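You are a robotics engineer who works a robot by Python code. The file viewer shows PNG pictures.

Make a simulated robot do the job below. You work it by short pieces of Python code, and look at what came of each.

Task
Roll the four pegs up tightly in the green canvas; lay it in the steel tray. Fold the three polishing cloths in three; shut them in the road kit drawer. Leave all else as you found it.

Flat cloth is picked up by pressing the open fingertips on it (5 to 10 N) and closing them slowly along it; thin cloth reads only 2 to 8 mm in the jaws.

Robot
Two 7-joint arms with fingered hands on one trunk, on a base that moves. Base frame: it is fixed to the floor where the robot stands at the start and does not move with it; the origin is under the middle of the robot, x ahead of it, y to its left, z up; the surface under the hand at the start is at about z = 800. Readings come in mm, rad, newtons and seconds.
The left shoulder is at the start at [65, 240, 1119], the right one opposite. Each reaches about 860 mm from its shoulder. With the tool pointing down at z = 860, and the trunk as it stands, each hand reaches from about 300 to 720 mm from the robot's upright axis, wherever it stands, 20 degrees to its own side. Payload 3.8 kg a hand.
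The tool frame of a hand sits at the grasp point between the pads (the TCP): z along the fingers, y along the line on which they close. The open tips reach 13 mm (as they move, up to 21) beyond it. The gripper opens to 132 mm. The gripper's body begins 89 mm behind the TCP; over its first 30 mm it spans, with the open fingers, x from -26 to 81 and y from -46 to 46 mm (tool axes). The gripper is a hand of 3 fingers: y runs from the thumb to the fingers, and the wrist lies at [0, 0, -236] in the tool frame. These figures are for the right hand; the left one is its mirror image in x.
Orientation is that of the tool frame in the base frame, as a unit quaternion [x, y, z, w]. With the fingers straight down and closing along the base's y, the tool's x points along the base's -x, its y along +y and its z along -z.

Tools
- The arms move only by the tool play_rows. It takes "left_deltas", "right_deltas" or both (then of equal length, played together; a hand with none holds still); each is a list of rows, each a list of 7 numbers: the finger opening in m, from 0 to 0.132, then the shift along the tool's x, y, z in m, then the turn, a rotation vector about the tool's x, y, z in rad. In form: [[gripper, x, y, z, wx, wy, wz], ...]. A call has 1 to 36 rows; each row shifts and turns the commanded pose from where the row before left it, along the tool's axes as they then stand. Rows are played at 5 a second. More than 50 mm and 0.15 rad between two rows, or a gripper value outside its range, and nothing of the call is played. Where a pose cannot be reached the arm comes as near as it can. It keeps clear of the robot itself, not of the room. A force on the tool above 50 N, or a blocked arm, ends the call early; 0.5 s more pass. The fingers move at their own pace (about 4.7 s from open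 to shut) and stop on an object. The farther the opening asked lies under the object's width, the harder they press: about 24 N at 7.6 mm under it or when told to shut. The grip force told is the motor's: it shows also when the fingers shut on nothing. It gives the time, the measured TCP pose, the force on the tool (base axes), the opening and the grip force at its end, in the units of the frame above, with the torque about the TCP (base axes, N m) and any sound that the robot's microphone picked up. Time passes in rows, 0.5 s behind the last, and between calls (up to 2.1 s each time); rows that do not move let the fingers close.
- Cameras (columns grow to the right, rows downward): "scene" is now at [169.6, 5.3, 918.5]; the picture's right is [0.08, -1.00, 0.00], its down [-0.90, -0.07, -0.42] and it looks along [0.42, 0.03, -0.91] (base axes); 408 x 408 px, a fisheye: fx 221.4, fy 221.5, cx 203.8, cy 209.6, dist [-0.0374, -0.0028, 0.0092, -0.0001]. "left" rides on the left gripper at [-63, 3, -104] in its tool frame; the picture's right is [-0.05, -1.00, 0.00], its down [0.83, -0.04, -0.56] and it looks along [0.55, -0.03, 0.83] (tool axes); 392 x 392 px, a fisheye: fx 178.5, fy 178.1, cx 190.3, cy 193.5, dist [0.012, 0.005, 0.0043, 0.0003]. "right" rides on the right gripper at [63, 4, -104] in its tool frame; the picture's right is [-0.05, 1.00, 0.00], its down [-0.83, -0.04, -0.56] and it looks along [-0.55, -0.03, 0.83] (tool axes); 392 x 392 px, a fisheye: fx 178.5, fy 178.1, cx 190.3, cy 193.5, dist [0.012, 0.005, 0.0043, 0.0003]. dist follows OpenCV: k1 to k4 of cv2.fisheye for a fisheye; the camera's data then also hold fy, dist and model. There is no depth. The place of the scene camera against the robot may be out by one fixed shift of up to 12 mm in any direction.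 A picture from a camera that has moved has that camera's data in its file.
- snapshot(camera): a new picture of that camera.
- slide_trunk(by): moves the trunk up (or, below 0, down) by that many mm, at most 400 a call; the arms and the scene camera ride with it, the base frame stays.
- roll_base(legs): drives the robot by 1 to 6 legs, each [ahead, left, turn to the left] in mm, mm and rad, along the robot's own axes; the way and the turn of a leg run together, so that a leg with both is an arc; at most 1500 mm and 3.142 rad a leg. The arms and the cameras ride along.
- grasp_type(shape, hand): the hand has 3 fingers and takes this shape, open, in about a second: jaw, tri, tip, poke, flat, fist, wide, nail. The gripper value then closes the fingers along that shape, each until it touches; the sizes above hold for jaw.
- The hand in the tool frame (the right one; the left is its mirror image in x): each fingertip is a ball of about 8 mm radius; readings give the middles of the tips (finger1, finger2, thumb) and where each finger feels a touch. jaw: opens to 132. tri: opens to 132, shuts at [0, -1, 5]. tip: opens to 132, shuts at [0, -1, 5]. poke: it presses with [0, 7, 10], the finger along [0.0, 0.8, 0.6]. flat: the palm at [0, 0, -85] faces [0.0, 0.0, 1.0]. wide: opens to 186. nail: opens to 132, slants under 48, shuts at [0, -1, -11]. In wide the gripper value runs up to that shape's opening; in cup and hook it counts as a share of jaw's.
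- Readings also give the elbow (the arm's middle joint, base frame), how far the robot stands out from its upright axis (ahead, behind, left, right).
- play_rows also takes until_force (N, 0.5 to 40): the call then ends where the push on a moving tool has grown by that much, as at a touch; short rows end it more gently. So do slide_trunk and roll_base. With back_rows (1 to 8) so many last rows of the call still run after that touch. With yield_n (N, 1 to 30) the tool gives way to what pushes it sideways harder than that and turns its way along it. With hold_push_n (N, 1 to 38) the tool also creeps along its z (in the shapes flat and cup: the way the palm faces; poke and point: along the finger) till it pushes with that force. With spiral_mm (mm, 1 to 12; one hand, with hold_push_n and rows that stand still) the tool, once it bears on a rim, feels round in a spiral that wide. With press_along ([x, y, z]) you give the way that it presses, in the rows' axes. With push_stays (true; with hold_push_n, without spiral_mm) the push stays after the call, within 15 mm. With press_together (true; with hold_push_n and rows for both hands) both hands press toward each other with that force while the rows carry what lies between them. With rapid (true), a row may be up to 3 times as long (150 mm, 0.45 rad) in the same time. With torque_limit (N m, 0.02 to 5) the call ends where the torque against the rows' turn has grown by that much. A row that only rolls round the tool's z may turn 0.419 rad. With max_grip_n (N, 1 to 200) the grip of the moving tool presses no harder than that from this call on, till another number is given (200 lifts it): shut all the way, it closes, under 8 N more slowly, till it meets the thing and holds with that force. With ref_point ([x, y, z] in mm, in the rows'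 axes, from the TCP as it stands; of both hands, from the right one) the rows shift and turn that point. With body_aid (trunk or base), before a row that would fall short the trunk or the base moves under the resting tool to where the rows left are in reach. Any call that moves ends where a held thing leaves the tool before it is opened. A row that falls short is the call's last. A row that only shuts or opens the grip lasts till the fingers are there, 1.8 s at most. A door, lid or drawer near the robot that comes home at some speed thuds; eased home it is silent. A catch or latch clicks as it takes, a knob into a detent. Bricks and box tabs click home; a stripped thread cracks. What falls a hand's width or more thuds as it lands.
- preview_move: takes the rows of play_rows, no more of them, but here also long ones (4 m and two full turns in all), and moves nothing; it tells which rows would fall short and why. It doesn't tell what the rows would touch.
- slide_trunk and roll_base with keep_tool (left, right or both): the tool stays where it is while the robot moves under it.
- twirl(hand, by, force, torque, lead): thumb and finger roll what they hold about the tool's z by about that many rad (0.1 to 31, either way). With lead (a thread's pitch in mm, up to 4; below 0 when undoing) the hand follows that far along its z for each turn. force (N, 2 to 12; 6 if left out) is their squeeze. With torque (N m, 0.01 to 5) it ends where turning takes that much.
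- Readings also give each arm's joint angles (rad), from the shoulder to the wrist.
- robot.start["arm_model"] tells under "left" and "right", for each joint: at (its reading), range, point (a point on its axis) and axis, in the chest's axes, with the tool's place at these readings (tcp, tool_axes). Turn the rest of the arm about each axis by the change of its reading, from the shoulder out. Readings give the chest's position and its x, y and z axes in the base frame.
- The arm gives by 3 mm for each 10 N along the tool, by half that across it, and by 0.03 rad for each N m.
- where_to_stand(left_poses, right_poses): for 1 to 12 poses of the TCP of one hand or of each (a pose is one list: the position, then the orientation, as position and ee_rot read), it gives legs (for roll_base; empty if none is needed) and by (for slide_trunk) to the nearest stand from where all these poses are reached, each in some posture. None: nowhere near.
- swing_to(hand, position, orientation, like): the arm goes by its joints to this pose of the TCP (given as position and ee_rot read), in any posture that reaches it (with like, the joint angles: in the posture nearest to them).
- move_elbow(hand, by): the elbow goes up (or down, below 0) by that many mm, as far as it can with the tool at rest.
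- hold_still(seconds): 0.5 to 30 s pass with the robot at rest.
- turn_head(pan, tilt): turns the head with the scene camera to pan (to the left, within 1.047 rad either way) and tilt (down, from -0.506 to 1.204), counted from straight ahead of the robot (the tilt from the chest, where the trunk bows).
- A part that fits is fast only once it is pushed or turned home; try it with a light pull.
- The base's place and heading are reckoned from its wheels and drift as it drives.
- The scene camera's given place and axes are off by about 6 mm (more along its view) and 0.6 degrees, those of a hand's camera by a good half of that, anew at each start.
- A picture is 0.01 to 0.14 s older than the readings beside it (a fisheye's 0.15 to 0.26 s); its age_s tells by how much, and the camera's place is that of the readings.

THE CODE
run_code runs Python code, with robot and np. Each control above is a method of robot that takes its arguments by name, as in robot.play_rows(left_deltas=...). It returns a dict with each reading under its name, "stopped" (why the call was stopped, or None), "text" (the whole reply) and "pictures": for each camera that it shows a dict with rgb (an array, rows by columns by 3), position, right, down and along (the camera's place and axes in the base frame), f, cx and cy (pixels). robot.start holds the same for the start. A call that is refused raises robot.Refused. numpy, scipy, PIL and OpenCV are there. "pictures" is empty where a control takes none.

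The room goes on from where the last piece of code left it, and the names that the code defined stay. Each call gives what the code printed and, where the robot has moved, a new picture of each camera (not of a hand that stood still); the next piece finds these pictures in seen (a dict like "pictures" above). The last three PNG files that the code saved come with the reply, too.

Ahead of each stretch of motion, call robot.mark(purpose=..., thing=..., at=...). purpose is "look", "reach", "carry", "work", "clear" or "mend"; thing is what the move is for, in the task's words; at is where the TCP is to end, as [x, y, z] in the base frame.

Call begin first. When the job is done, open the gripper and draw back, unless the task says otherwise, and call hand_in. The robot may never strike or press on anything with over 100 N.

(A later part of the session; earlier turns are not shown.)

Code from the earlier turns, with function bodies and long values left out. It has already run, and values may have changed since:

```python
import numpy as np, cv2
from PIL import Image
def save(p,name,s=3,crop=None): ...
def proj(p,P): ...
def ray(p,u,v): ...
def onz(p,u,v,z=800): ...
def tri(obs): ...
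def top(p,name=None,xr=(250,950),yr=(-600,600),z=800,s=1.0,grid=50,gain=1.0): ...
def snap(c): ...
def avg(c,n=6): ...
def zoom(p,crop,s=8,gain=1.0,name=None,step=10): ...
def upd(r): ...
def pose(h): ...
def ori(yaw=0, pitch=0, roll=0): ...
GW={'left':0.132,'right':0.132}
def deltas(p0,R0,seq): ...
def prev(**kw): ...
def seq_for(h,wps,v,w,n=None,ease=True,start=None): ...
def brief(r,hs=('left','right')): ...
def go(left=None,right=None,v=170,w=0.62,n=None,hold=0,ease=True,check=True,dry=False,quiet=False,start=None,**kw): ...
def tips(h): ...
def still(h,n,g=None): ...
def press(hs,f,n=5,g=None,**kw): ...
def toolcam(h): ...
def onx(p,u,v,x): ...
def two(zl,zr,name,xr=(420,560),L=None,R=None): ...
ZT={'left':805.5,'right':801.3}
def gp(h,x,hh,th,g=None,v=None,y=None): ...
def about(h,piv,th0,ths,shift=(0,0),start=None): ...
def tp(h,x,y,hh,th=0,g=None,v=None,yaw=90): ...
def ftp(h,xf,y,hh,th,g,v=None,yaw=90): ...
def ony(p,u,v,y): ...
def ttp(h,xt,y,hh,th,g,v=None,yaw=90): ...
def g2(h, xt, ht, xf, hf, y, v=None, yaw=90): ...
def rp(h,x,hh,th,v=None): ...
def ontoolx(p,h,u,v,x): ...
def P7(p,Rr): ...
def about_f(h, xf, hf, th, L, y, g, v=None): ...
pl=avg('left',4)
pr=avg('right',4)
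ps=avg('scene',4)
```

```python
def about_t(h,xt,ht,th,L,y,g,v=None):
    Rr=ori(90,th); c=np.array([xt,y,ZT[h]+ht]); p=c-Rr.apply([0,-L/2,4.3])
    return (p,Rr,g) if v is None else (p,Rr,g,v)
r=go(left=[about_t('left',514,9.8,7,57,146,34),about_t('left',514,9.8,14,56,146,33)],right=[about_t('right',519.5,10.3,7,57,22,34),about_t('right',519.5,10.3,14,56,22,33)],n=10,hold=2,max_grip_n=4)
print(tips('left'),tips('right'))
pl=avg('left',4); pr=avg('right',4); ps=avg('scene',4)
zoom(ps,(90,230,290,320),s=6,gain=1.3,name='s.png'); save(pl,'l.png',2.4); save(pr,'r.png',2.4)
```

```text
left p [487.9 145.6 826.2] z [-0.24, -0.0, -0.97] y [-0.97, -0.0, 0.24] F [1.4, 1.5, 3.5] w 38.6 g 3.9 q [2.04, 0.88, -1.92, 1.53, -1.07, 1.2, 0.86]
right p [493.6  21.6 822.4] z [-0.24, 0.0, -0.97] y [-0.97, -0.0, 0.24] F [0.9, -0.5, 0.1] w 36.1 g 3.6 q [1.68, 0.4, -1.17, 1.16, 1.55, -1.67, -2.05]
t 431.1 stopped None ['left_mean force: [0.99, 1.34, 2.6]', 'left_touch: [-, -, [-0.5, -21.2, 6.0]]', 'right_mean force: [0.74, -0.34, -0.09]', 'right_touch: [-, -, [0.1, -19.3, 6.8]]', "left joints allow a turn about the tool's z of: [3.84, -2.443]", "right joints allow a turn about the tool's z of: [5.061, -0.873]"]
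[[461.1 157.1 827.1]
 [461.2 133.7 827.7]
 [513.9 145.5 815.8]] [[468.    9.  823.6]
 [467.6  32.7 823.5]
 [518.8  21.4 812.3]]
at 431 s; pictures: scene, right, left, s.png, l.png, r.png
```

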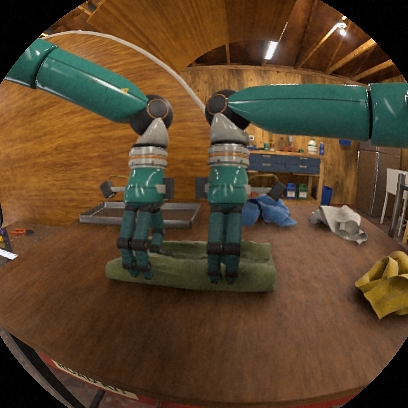

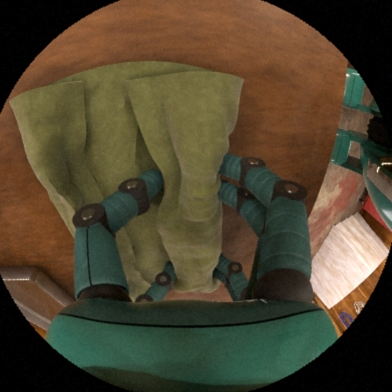

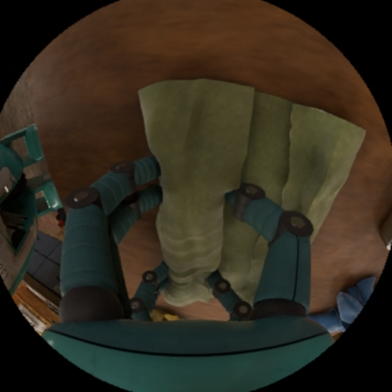

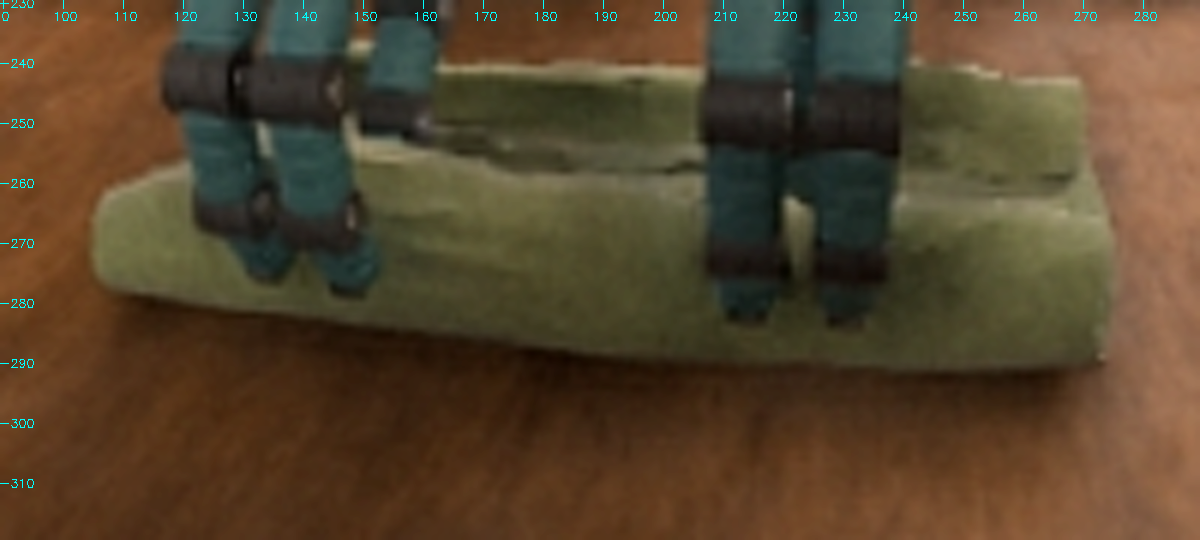

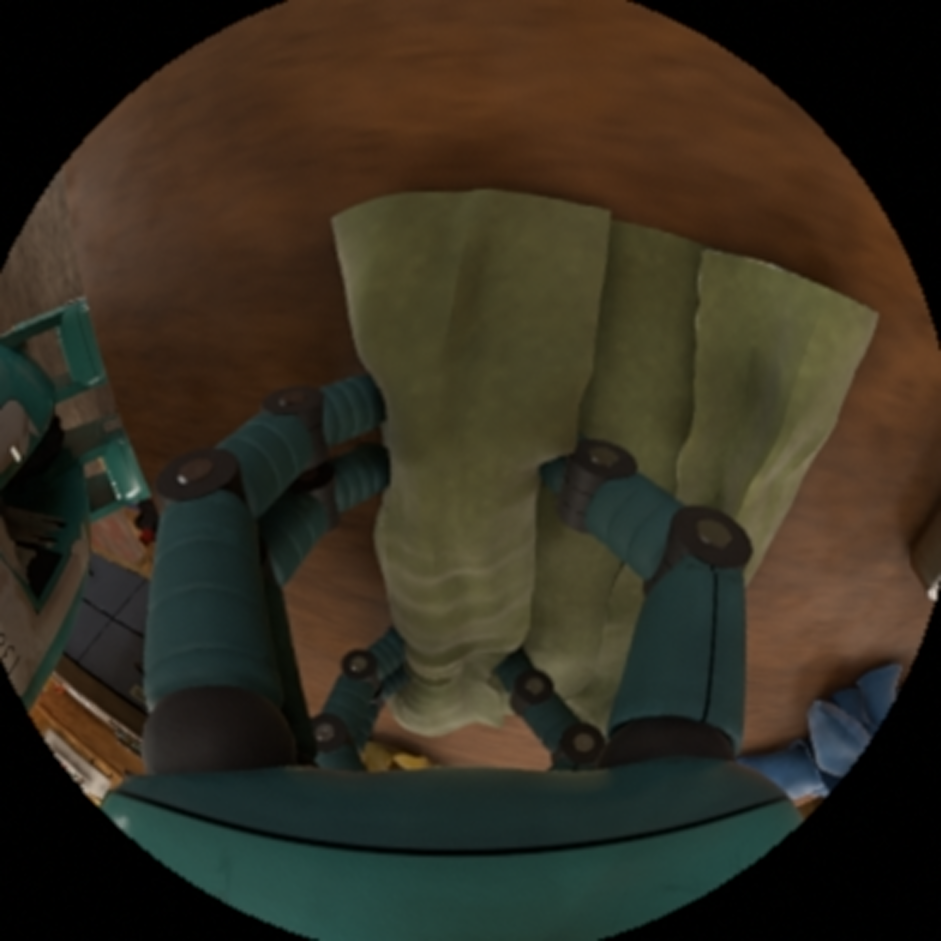

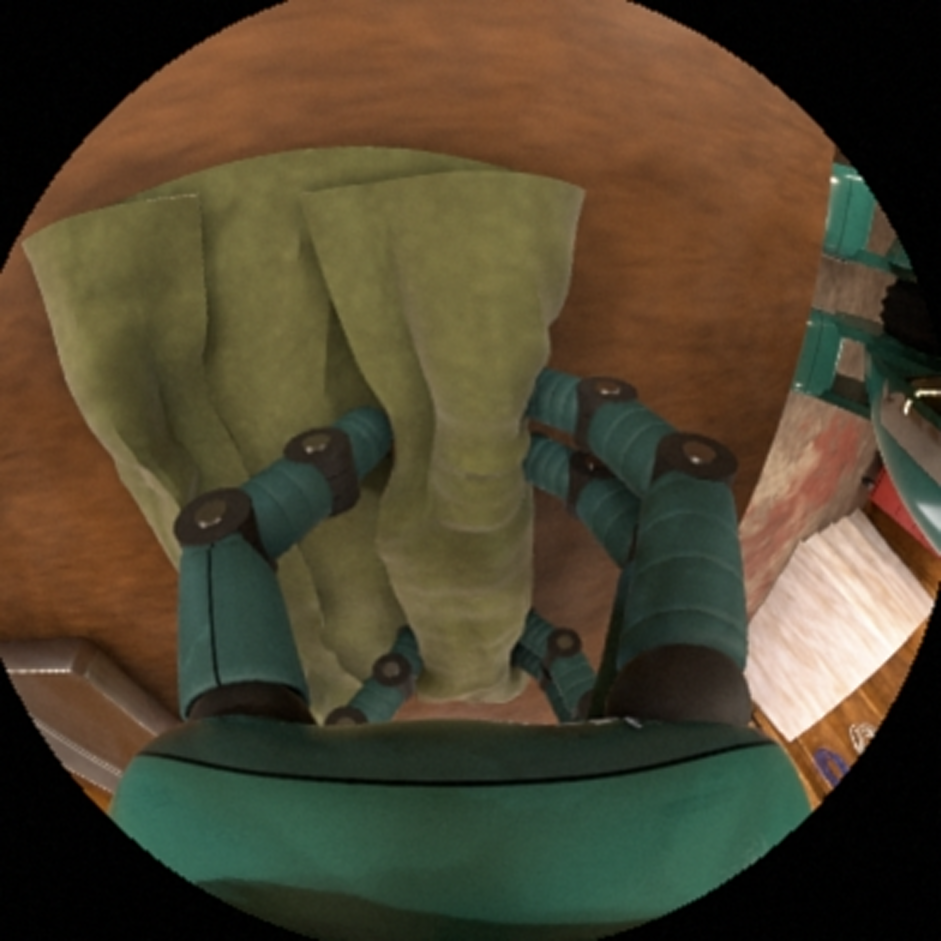

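```python
r=go(left=[about_t('left',513.5,10.3,21,54.5,146,32)],right=[about_t('right',518.8,10.6,21,52.5,22,31)],n=6,hold=2,max_grip_n=4)
print(tips('left'),tips('right'))
pl=avg('left',4); pr=avg('right',4); ps=avg('scene',4)
zoom(ps,(90,230,290,320),s=6,gain=1.3,name='s.png'); save(pl,'l.png',2.4); save(pr,'r.png',2.4)
```

```text
left p [490.2 146.4 829. ] z [-0.37, 0.0, -0.93] y [-0.93, 0.0, 0.37] F [0.6, 1.8, 0.4] w 27.2 g 0.8 q [2.0, 0.81, -1.89, 1.35, -0.96, 1.35, 0.75]
right p [495.8  22.1 825.5] z [-0.36, -0.0, -0.93] y [-0.93, 0.01, 0.36] F [0.8, -0.5, -0.4] w 28.0 g 0.1 q [1.7, 0.33, -1.15, 0.95, 1.62, -1.75, -2.16]
t 433.2 stopped None ['left_mean force: [0.61, 1.78, 0.14]', 'left_touch: [-, -, [0.1, -15.5, 7.5]]', 'right_mean force: [0.65, -0.44, -0.39]', 'right_touch: [-, -, [-0.2, -16.3, 7.5]]', "left joints allow a turn about the tool's z of: [3.84, -2.618]", "right joints allow a turn about the tool's z of: [5.236, -0.698]"]
[[469.2 158.7 831.5]
 [468.5 133.9 832.2]
 [509.9 146.6 817.5]] [[474.4  10.4 828. ]
 [475.1  34.1 828.3]
 [516.2  21.7 814.2]]
at 433 s; pictures: scene, right, left, s.png, l.png, r.png
```

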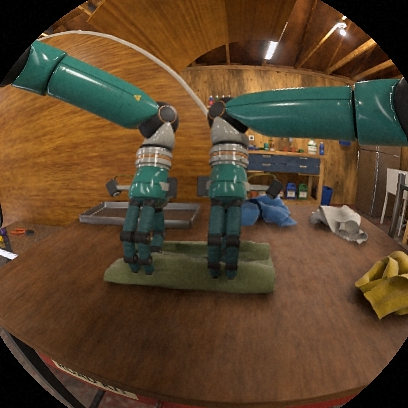

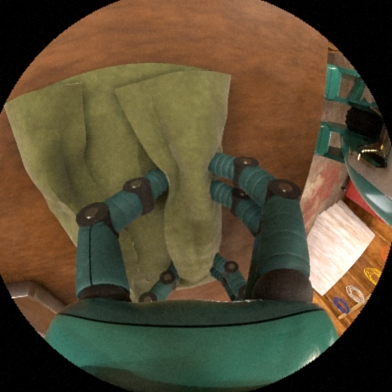

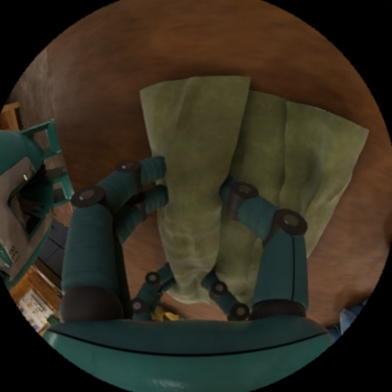

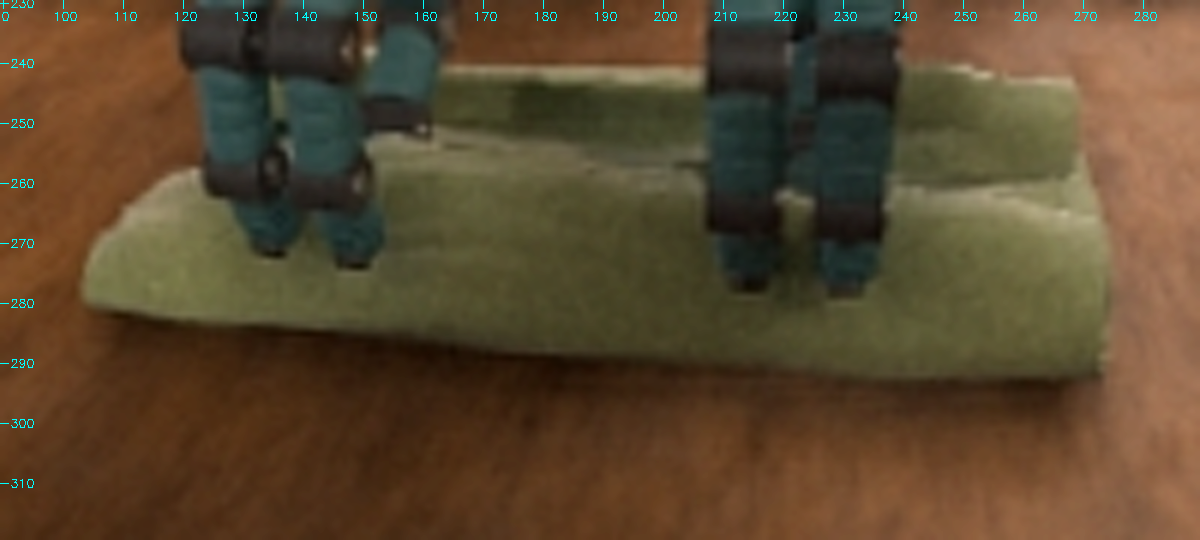

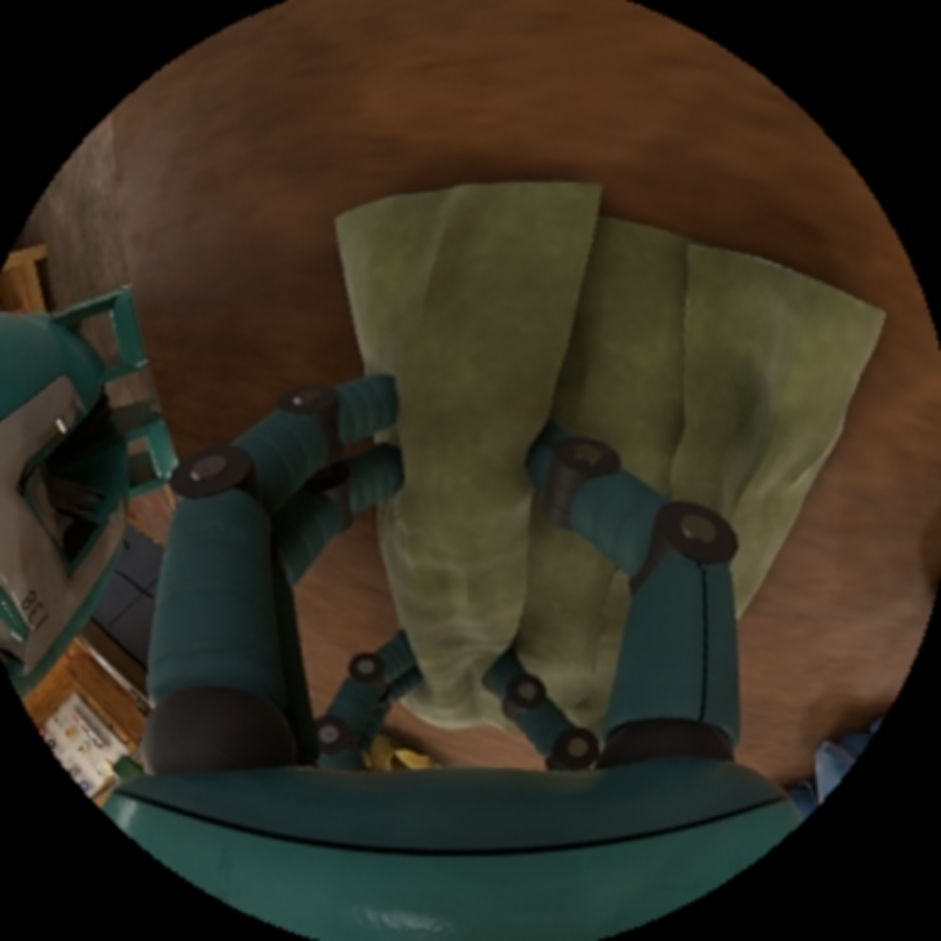

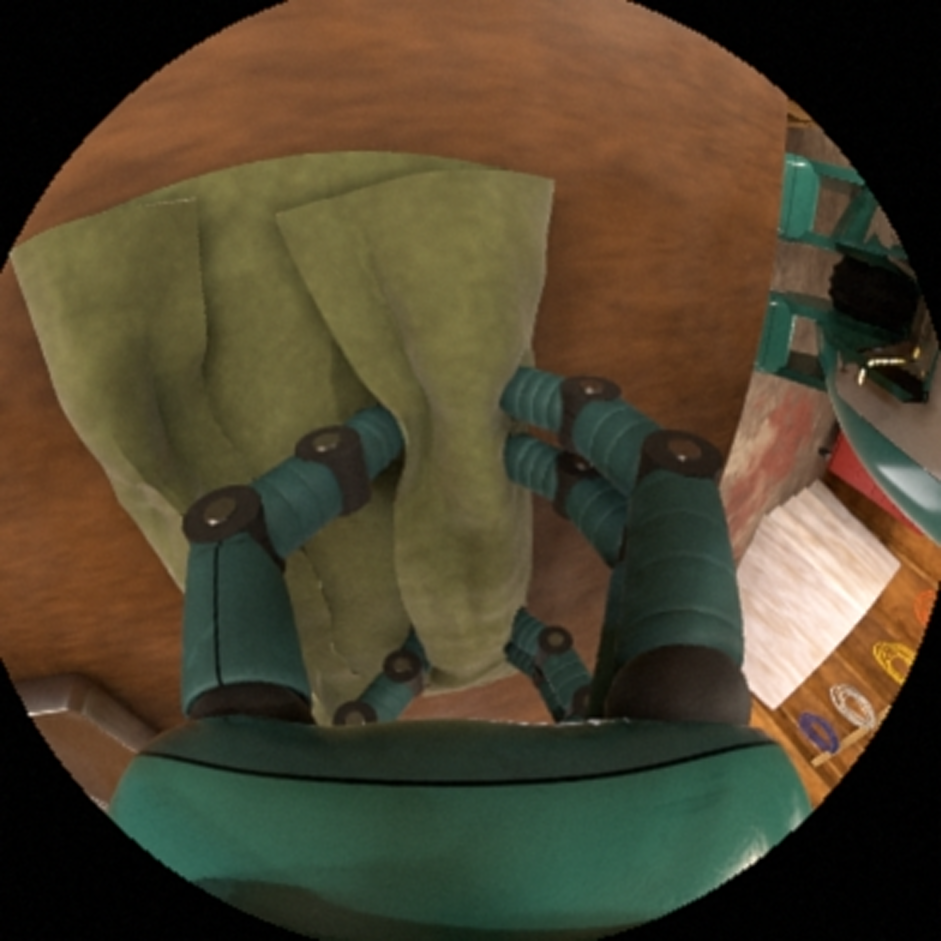

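```python
robot.mark(purpose='reach',thing='far hem of the green canvas',at=[570,146,838])
r=go(left=[g2('left',525,14,468,33,146,22),g2('left',533,34,480,50,146,50),tp('left',540,146,52,4,30,70),tp('left',568,146,34,0,22,60)],
     right=[g2('right',531,15,474,33,22,22),g2('right',537,34,484,50,22,50),tp('right',542,22,52,4,30,70),tp('right',568,22,34,0,22,60)],hold=1,max_grip_n=10)
print(tips('left'),tips('right'))
pl=avg('left',5); pr=avg('right',5); ps=avg('scene',4)
two(812,808,'t.png',xr=(440,620),L=pl,R=pr); save(pl,'l.png',2.4); save(pr,'r.png',2.4)
```

```text
left p [567.1 146.4 844.3] z [-0.0, 0.0, -1.0] y [-1.0, -0.0, 0.0] F [0.0, 0.1, 0.1] w 22.4 g 0.0 q [2.1, 0.85, -1.95, 1.43, -1.19, 1.1, 0.86]
right p [567.3  22.  840.7] z [0.0, 0.01, -1.0] y [-1.0, -0.0, -0.0] F [0.1, -0.3, -0.3] w 21.0 g 0.0 q [1.77, 0.41, -1.21, 1.09, 1.42, -1.55, -2.1]
t 436.1 stopped None ["left joints allow a turn about the tool's z of: [3.84, -2.443]", "right joints allow a turn about the tool's z of: [5.236, -0.873]"]
[[548.  158.1 839.7]
 [548.  134.1 839.2]
 [587.7 146.4 841. ]] [[548.   10.1 835.2]
 [548.8  33.9 835.2]
 [586.7  21.9 836.2]]
at 436 s; pictures: scene, right, left, t.png, l.png, r.png
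```

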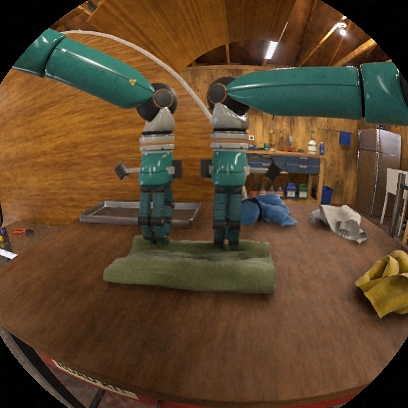

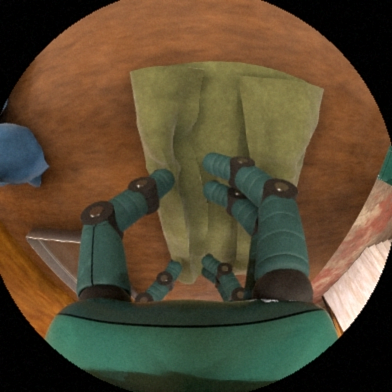

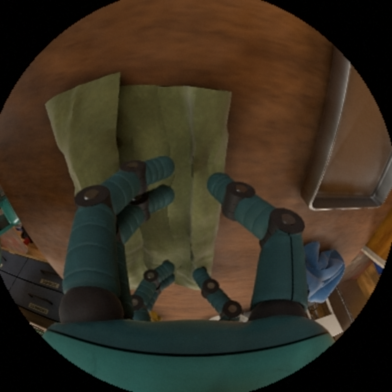

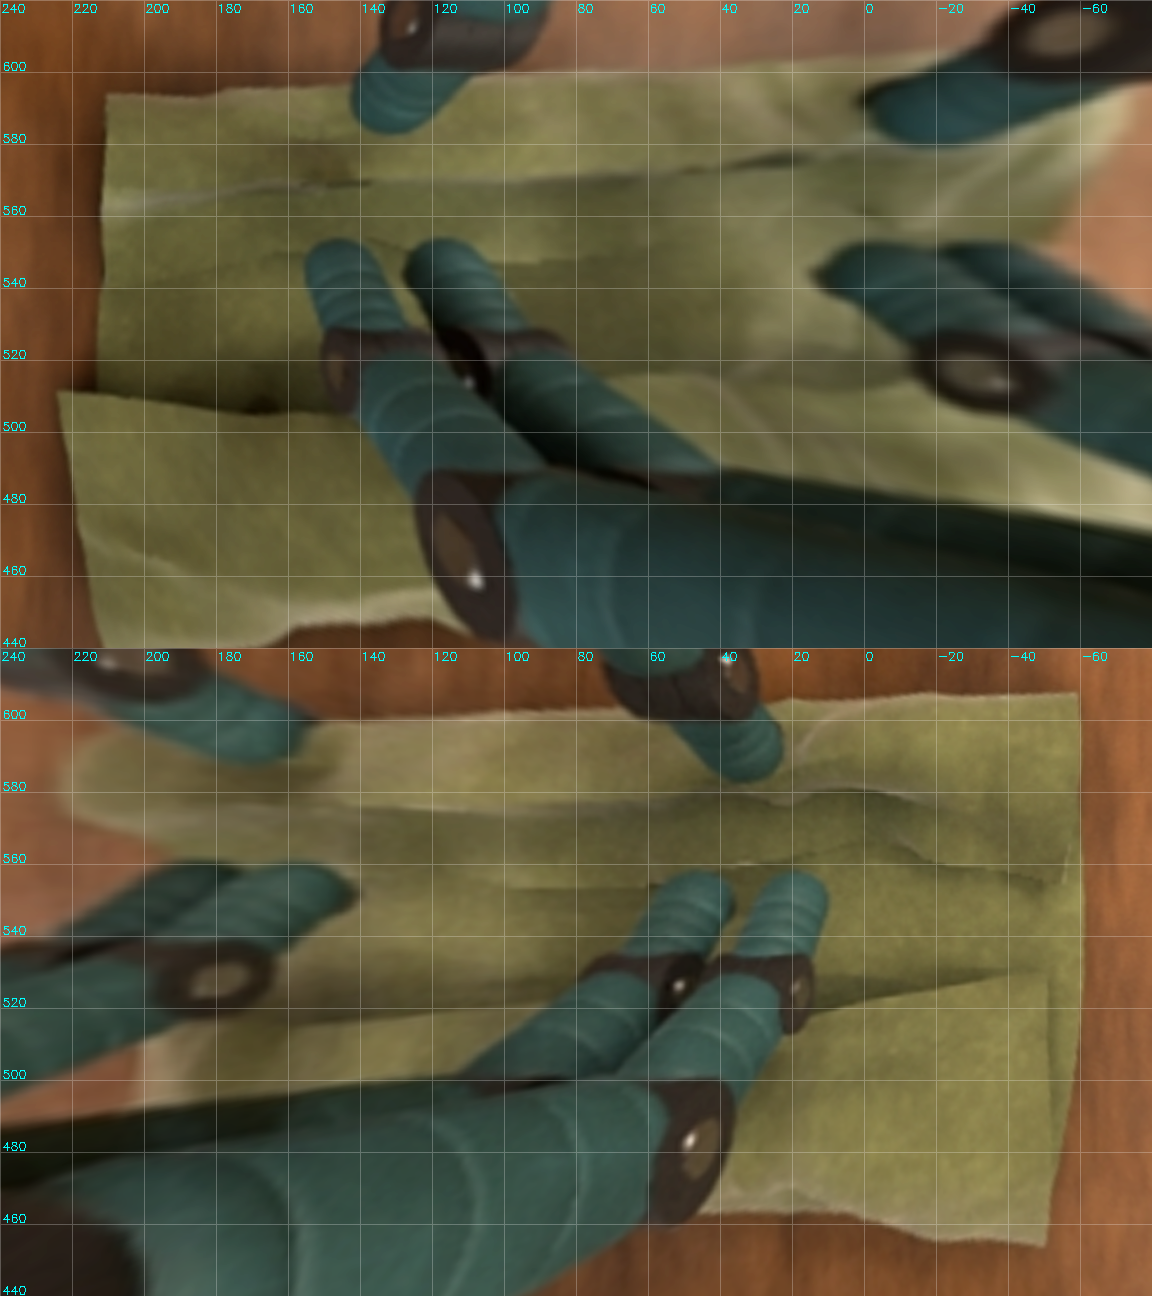

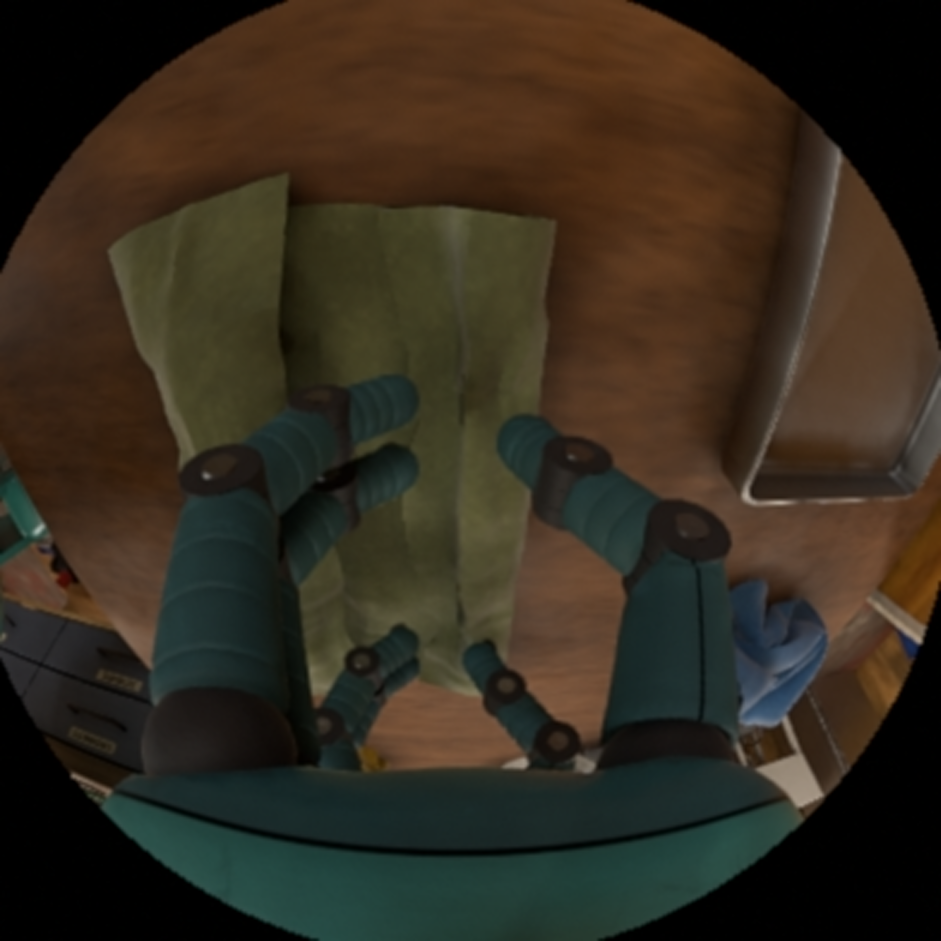

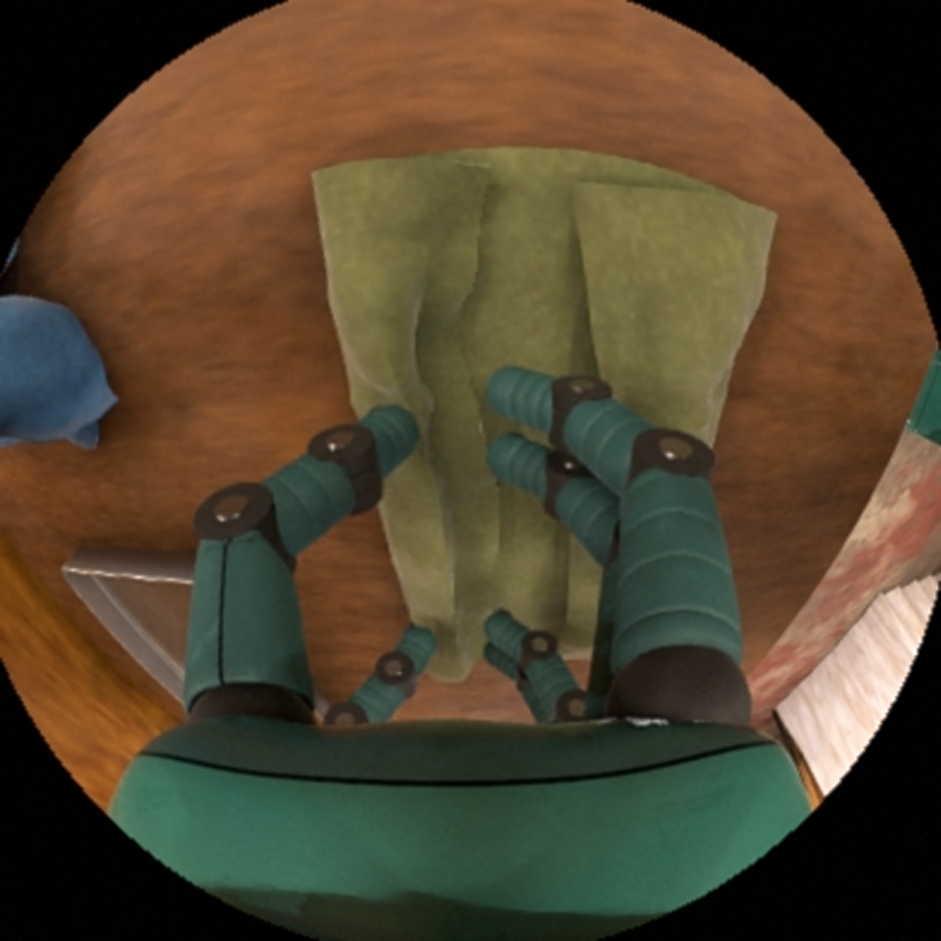

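```python
robot.mark(purpose='reach',thing='far hem of the green canvas',at=[570,146,823])
r=go(left=[([570,146,826],ori(90,0),19)],right=[([581.5,22,821.5],ori(90,0.3),17)],v=45,quiet=True)
r=press(('left','right'),5,5)
rl=[[g,0,s,0,w,0,0] for g,s,w in ((0.016,-0.001,0),(0.012,-0.001,0),(0.012,0,0),(0,0,0),(0,0,0))]
rr=[[g,0,s,0,w,0,0] for g,s,w in ((0.014,-0.001,-0.005),(0.012,-0.001,-0.01),(0.012,0,-0.01),(0,0,0),(0,0,0))]
r=upd(robot.play_rows(left_deltas=rl,right_deltas=rr,hold_push_n=5,max_grip_n=9)); brief(r); GW['left']=GW['right']=0
print(tips('left'),tips('right'))
pl=avg('left',3); pr=avg('right',3)
a=zoom(pl,(110,70,280,260),3.6,1.5); b=zoom(pr,(100,50,270,240),3.6,1.1)
Image.fromarray(np.hstack([a,b])).save('b.png')
```

```text
left p [570.4 146.3 821. ] z [0.01, 0.0, -1.0] y [-1.0, -0.0, -0.01] F [-0.3, 0.8, 7.0] w 19.0 g 0.1 q [2.05, 0.82, -1.96, 1.4, -1.21, 1.06, 0.86]
right p [581.9  22.  816.1] z [-0.01, -0.0, -1.0] y [-1.0, -0.0, 0.01] F [0.1, -1.6, 5.8] w 17.6 g 0.2 q [1.75, 0.34, -1.22, 0.94, 1.4, -1.52, -2.19]
t 439.2 stopped None ['left_mean force: [-0.04, 0.39, 3.28]', 'right_mean force: [-0.21, -0.69, 3.28]', "left joints allow a turn about the tool's z of: [3.84, -2.443]", "right joints allow a turn about the tool's z of: [5.236, -0.698]"]
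left p [571.5 146.3 819.1] z [0.01, 0.0, -1.0] y [-1.0, -0.0, -0.01] F [-1.8, 1.0, 7.2] w 6.2 g 9.1 q [2.05, 0.82, -1.95, 1.39, -1.21, 1.06, 0.86]
right p [583.1  22.3 814.1] z [-0.03, -0.01, -1.0] y [-1.0, -0.0, 0.03] F [-0.5, -0.6, 5.5] w 10.9 g 8.8 q [1.76, 0.31, -1.22, 0.87, 1.41, -1.53, -2.23]
t 441.1 stopped None ['left_mean force: [-1.75, 0.57, 6.1]', 'right_mean force: [-0.5, -0.6, 5.29]', "left joints allow a turn about the tool's z of: [3.84, -2.443]", "right joints allow a turn about the tool's z of: [5.236, -0.698]"]
[[564.6 157.8 815.7]
 [565.  134.6 816.6]
 [577.7 146.  818.3]] [[572.9  10.6 811.5]
 [573.9  34.8 811.2]
 [590.3  22.4 812.3]]
at 441 s; pictures: scene, right, left, b.png
```

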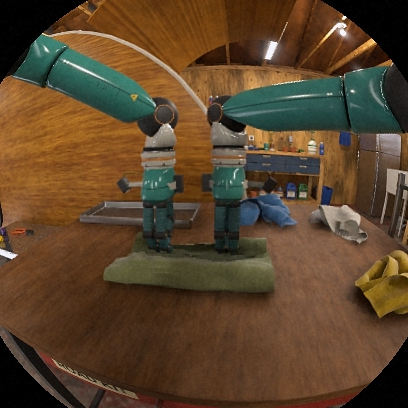

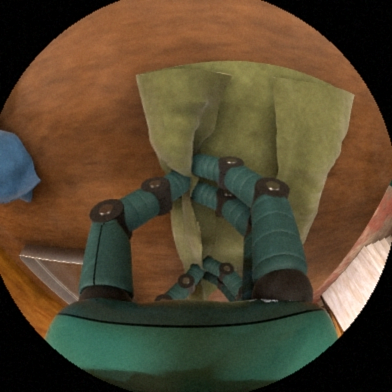

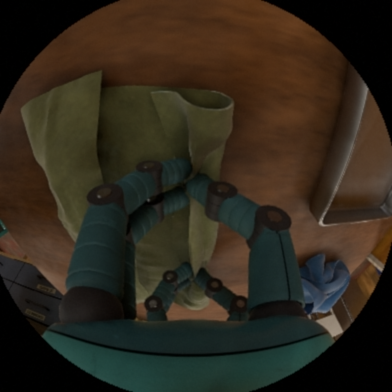

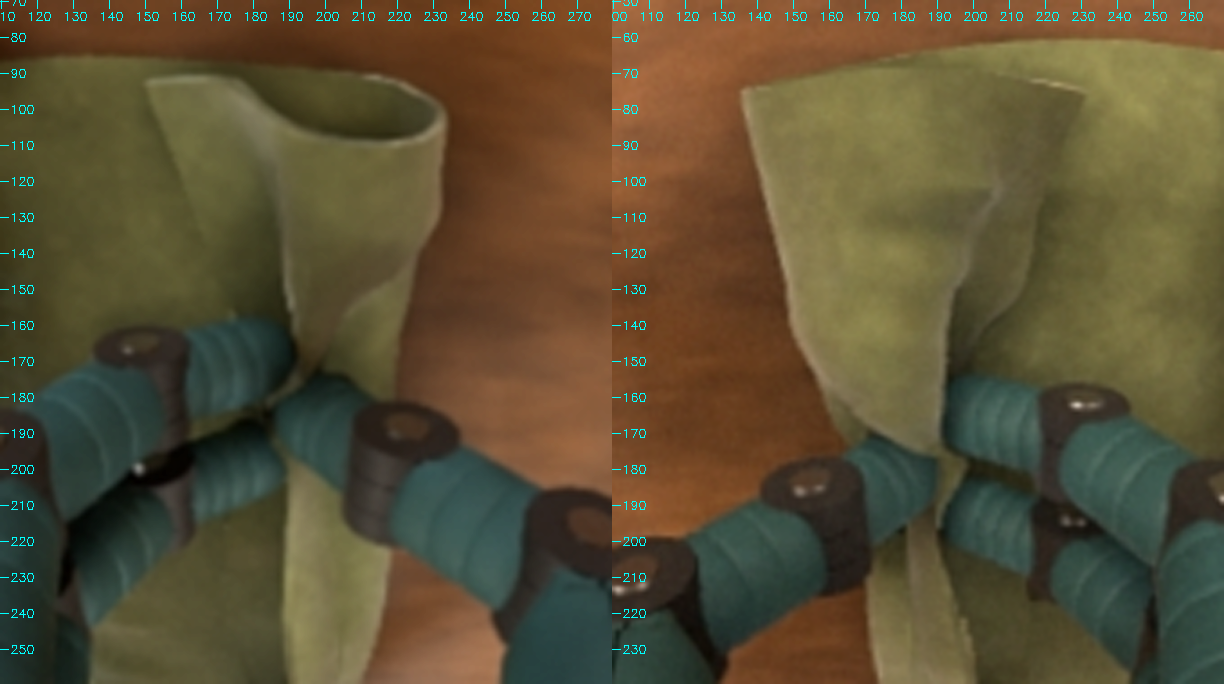

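```python
robot.mark(purpose='work',thing='outer wrap of the green canvas',at=[566,146,850])
r=go(left=[tp('left',570,146,24,0),tp('left',566,146,40,0)],right=[tp('right',580,22,24,0),tp('right',574,22,40,0)],v=45,hold=1)
print(tips('left'),tips('right'))
pl=avg('left',3); pr=avg('right',3); ps=avg('scene',3)
a=zoom(pl,(90,60,290,310),3.0,1.5); b=zoom(pr,(90,50,290,300),3.0,1.1)
Image.fromarray(np.hstack([a,b])).save('b.png'); zoom(ps,(90,200,290,310),6,1.3,'c.png')
```

```text
left p [567.3 146.1 847.9] z [0.0, -0.0, -1.0] y [-1.0, 0.01, -0.0] F [0.1, -0.4, -0.1] w 4.5 g 9.0 q [2.09, 0.86, -1.94, 1.44, -1.19, 1.1, 0.86]
right p [575.4  21.7 843.4] z [0.0, 0.0, -1.0] y [-1.0, 0.0, -0.0] F [0.1, 0.3, -0.4] w 4.2 g 9.2 q [1.77, 0.39, -1.2, 1.04, 1.41, -1.56, -2.13]
t 443.3 stopped None ["left joints allow a turn about the tool's z of: [3.84, -2.443]", "right joints allow a turn about the tool's z of: [5.236, -0.873]"]
[[560.5 157.6 844.4]
 [560.5 133.7 844.7]
 [572.4 146.3 846.1]] [[567.8   9.4 838.8]
 [567.3  34.5 839.1]
 [581.9  21.2 841.7]]
at 443 s; pictures: scene, right, left, b.png, c.png
```

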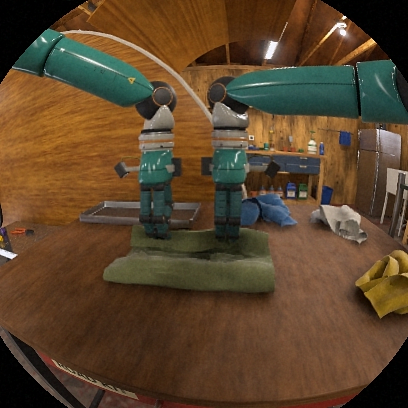

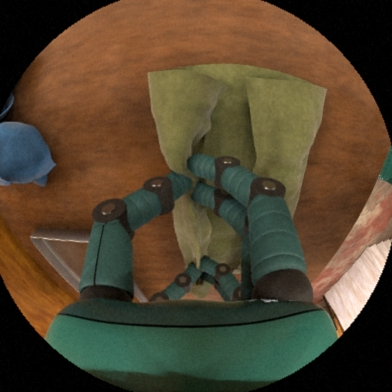

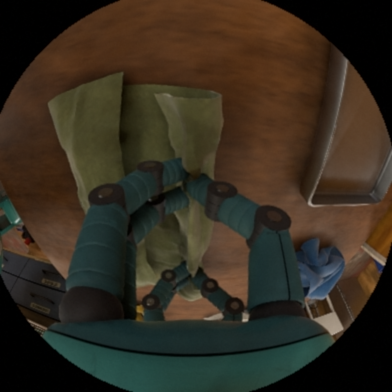

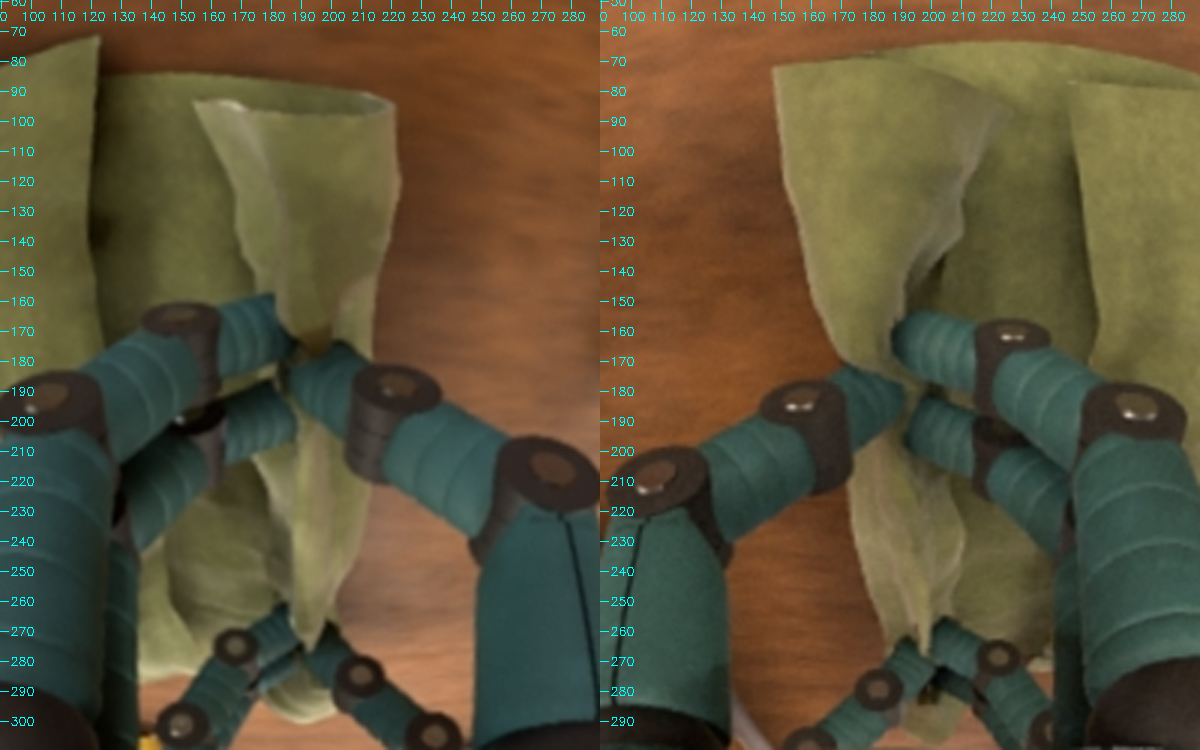

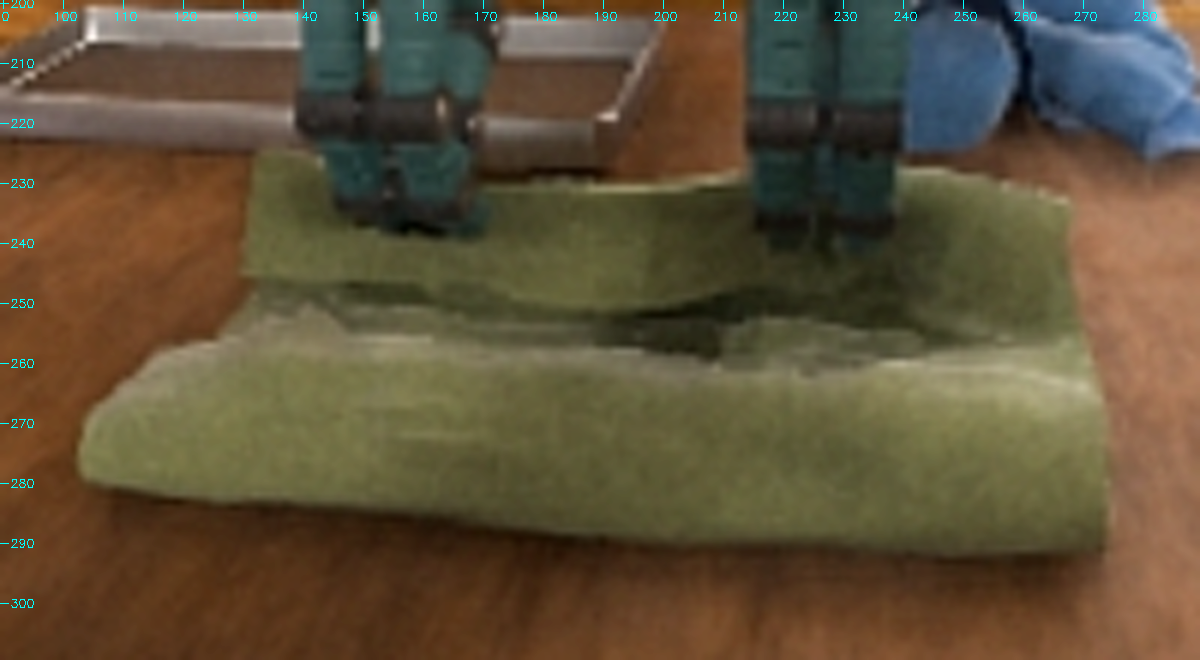

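```python
robot.mark(purpose='work',thing='outer wrap of the green canvas',at=[425,146,850])
path=[(556,70,0),(520,90,5),(478,80,14),(444,62,22),(428,46,25)]
L=[tp('left',x-3,146,hh,th) for x,hh,th in path]
R=[tp('right',x+5,22,hh,th) for x,hh,th in path]
r=go(left=L,right=R,v=90,hold=1)
print(tips('left'),tips('right'))
pl=avg('left',4); pr=avg('right',4); ps=avg('scene',3)
two(818,814,'a.png',xr=(390,560),L=pl,R=pr)
a=zoom(pl,(130,40,330,290),3.0,1.5); b=zoom(pr,(50,30,250,280),3.0,1.1)
Image.fromarray(np.hstack([a,b])).save('b.png'); zoom(ps,(60,200,310,330),5,1.3,'c.png')
```

```text
left p [426.7 145.7 855.1] z [-0.43, -0.0, -0.9] y [-0.9, -0.0, 0.43] F [0.4, 1.3, -0.1] w 4.5 g 9.0 q [2.07, 0.92, -1.92, 1.62, -0.92, 1.33, 0.87]
right p [434.3  21.7 851. ] z [-0.42, 0.0, -0.91] y [-0.91, 0.0, 0.42] F [0.5, -0.1, -0.3] w 4.2 g 9.2 q [1.66, 0.42, -1.11, 1.26, 1.71, -1.8, -1.94]
t 446.2 stopped None ["left joints allow a turn about the tool's z of: [4.014, -2.443]", "right joints allow a turn about the tool's z of: [5.061, -1.047]"]
[[418.6 157.2 854.1]
 [419.3 133.3 855.1]
 [430.5 145.9 851.3]] [[425.5   9.4 850.1]
 [425.2  34.5 850.5]
 [439.5  21.2 846.7]]
at 446 s; pictures: scene, right, left, a.png, b.png, c.png
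```

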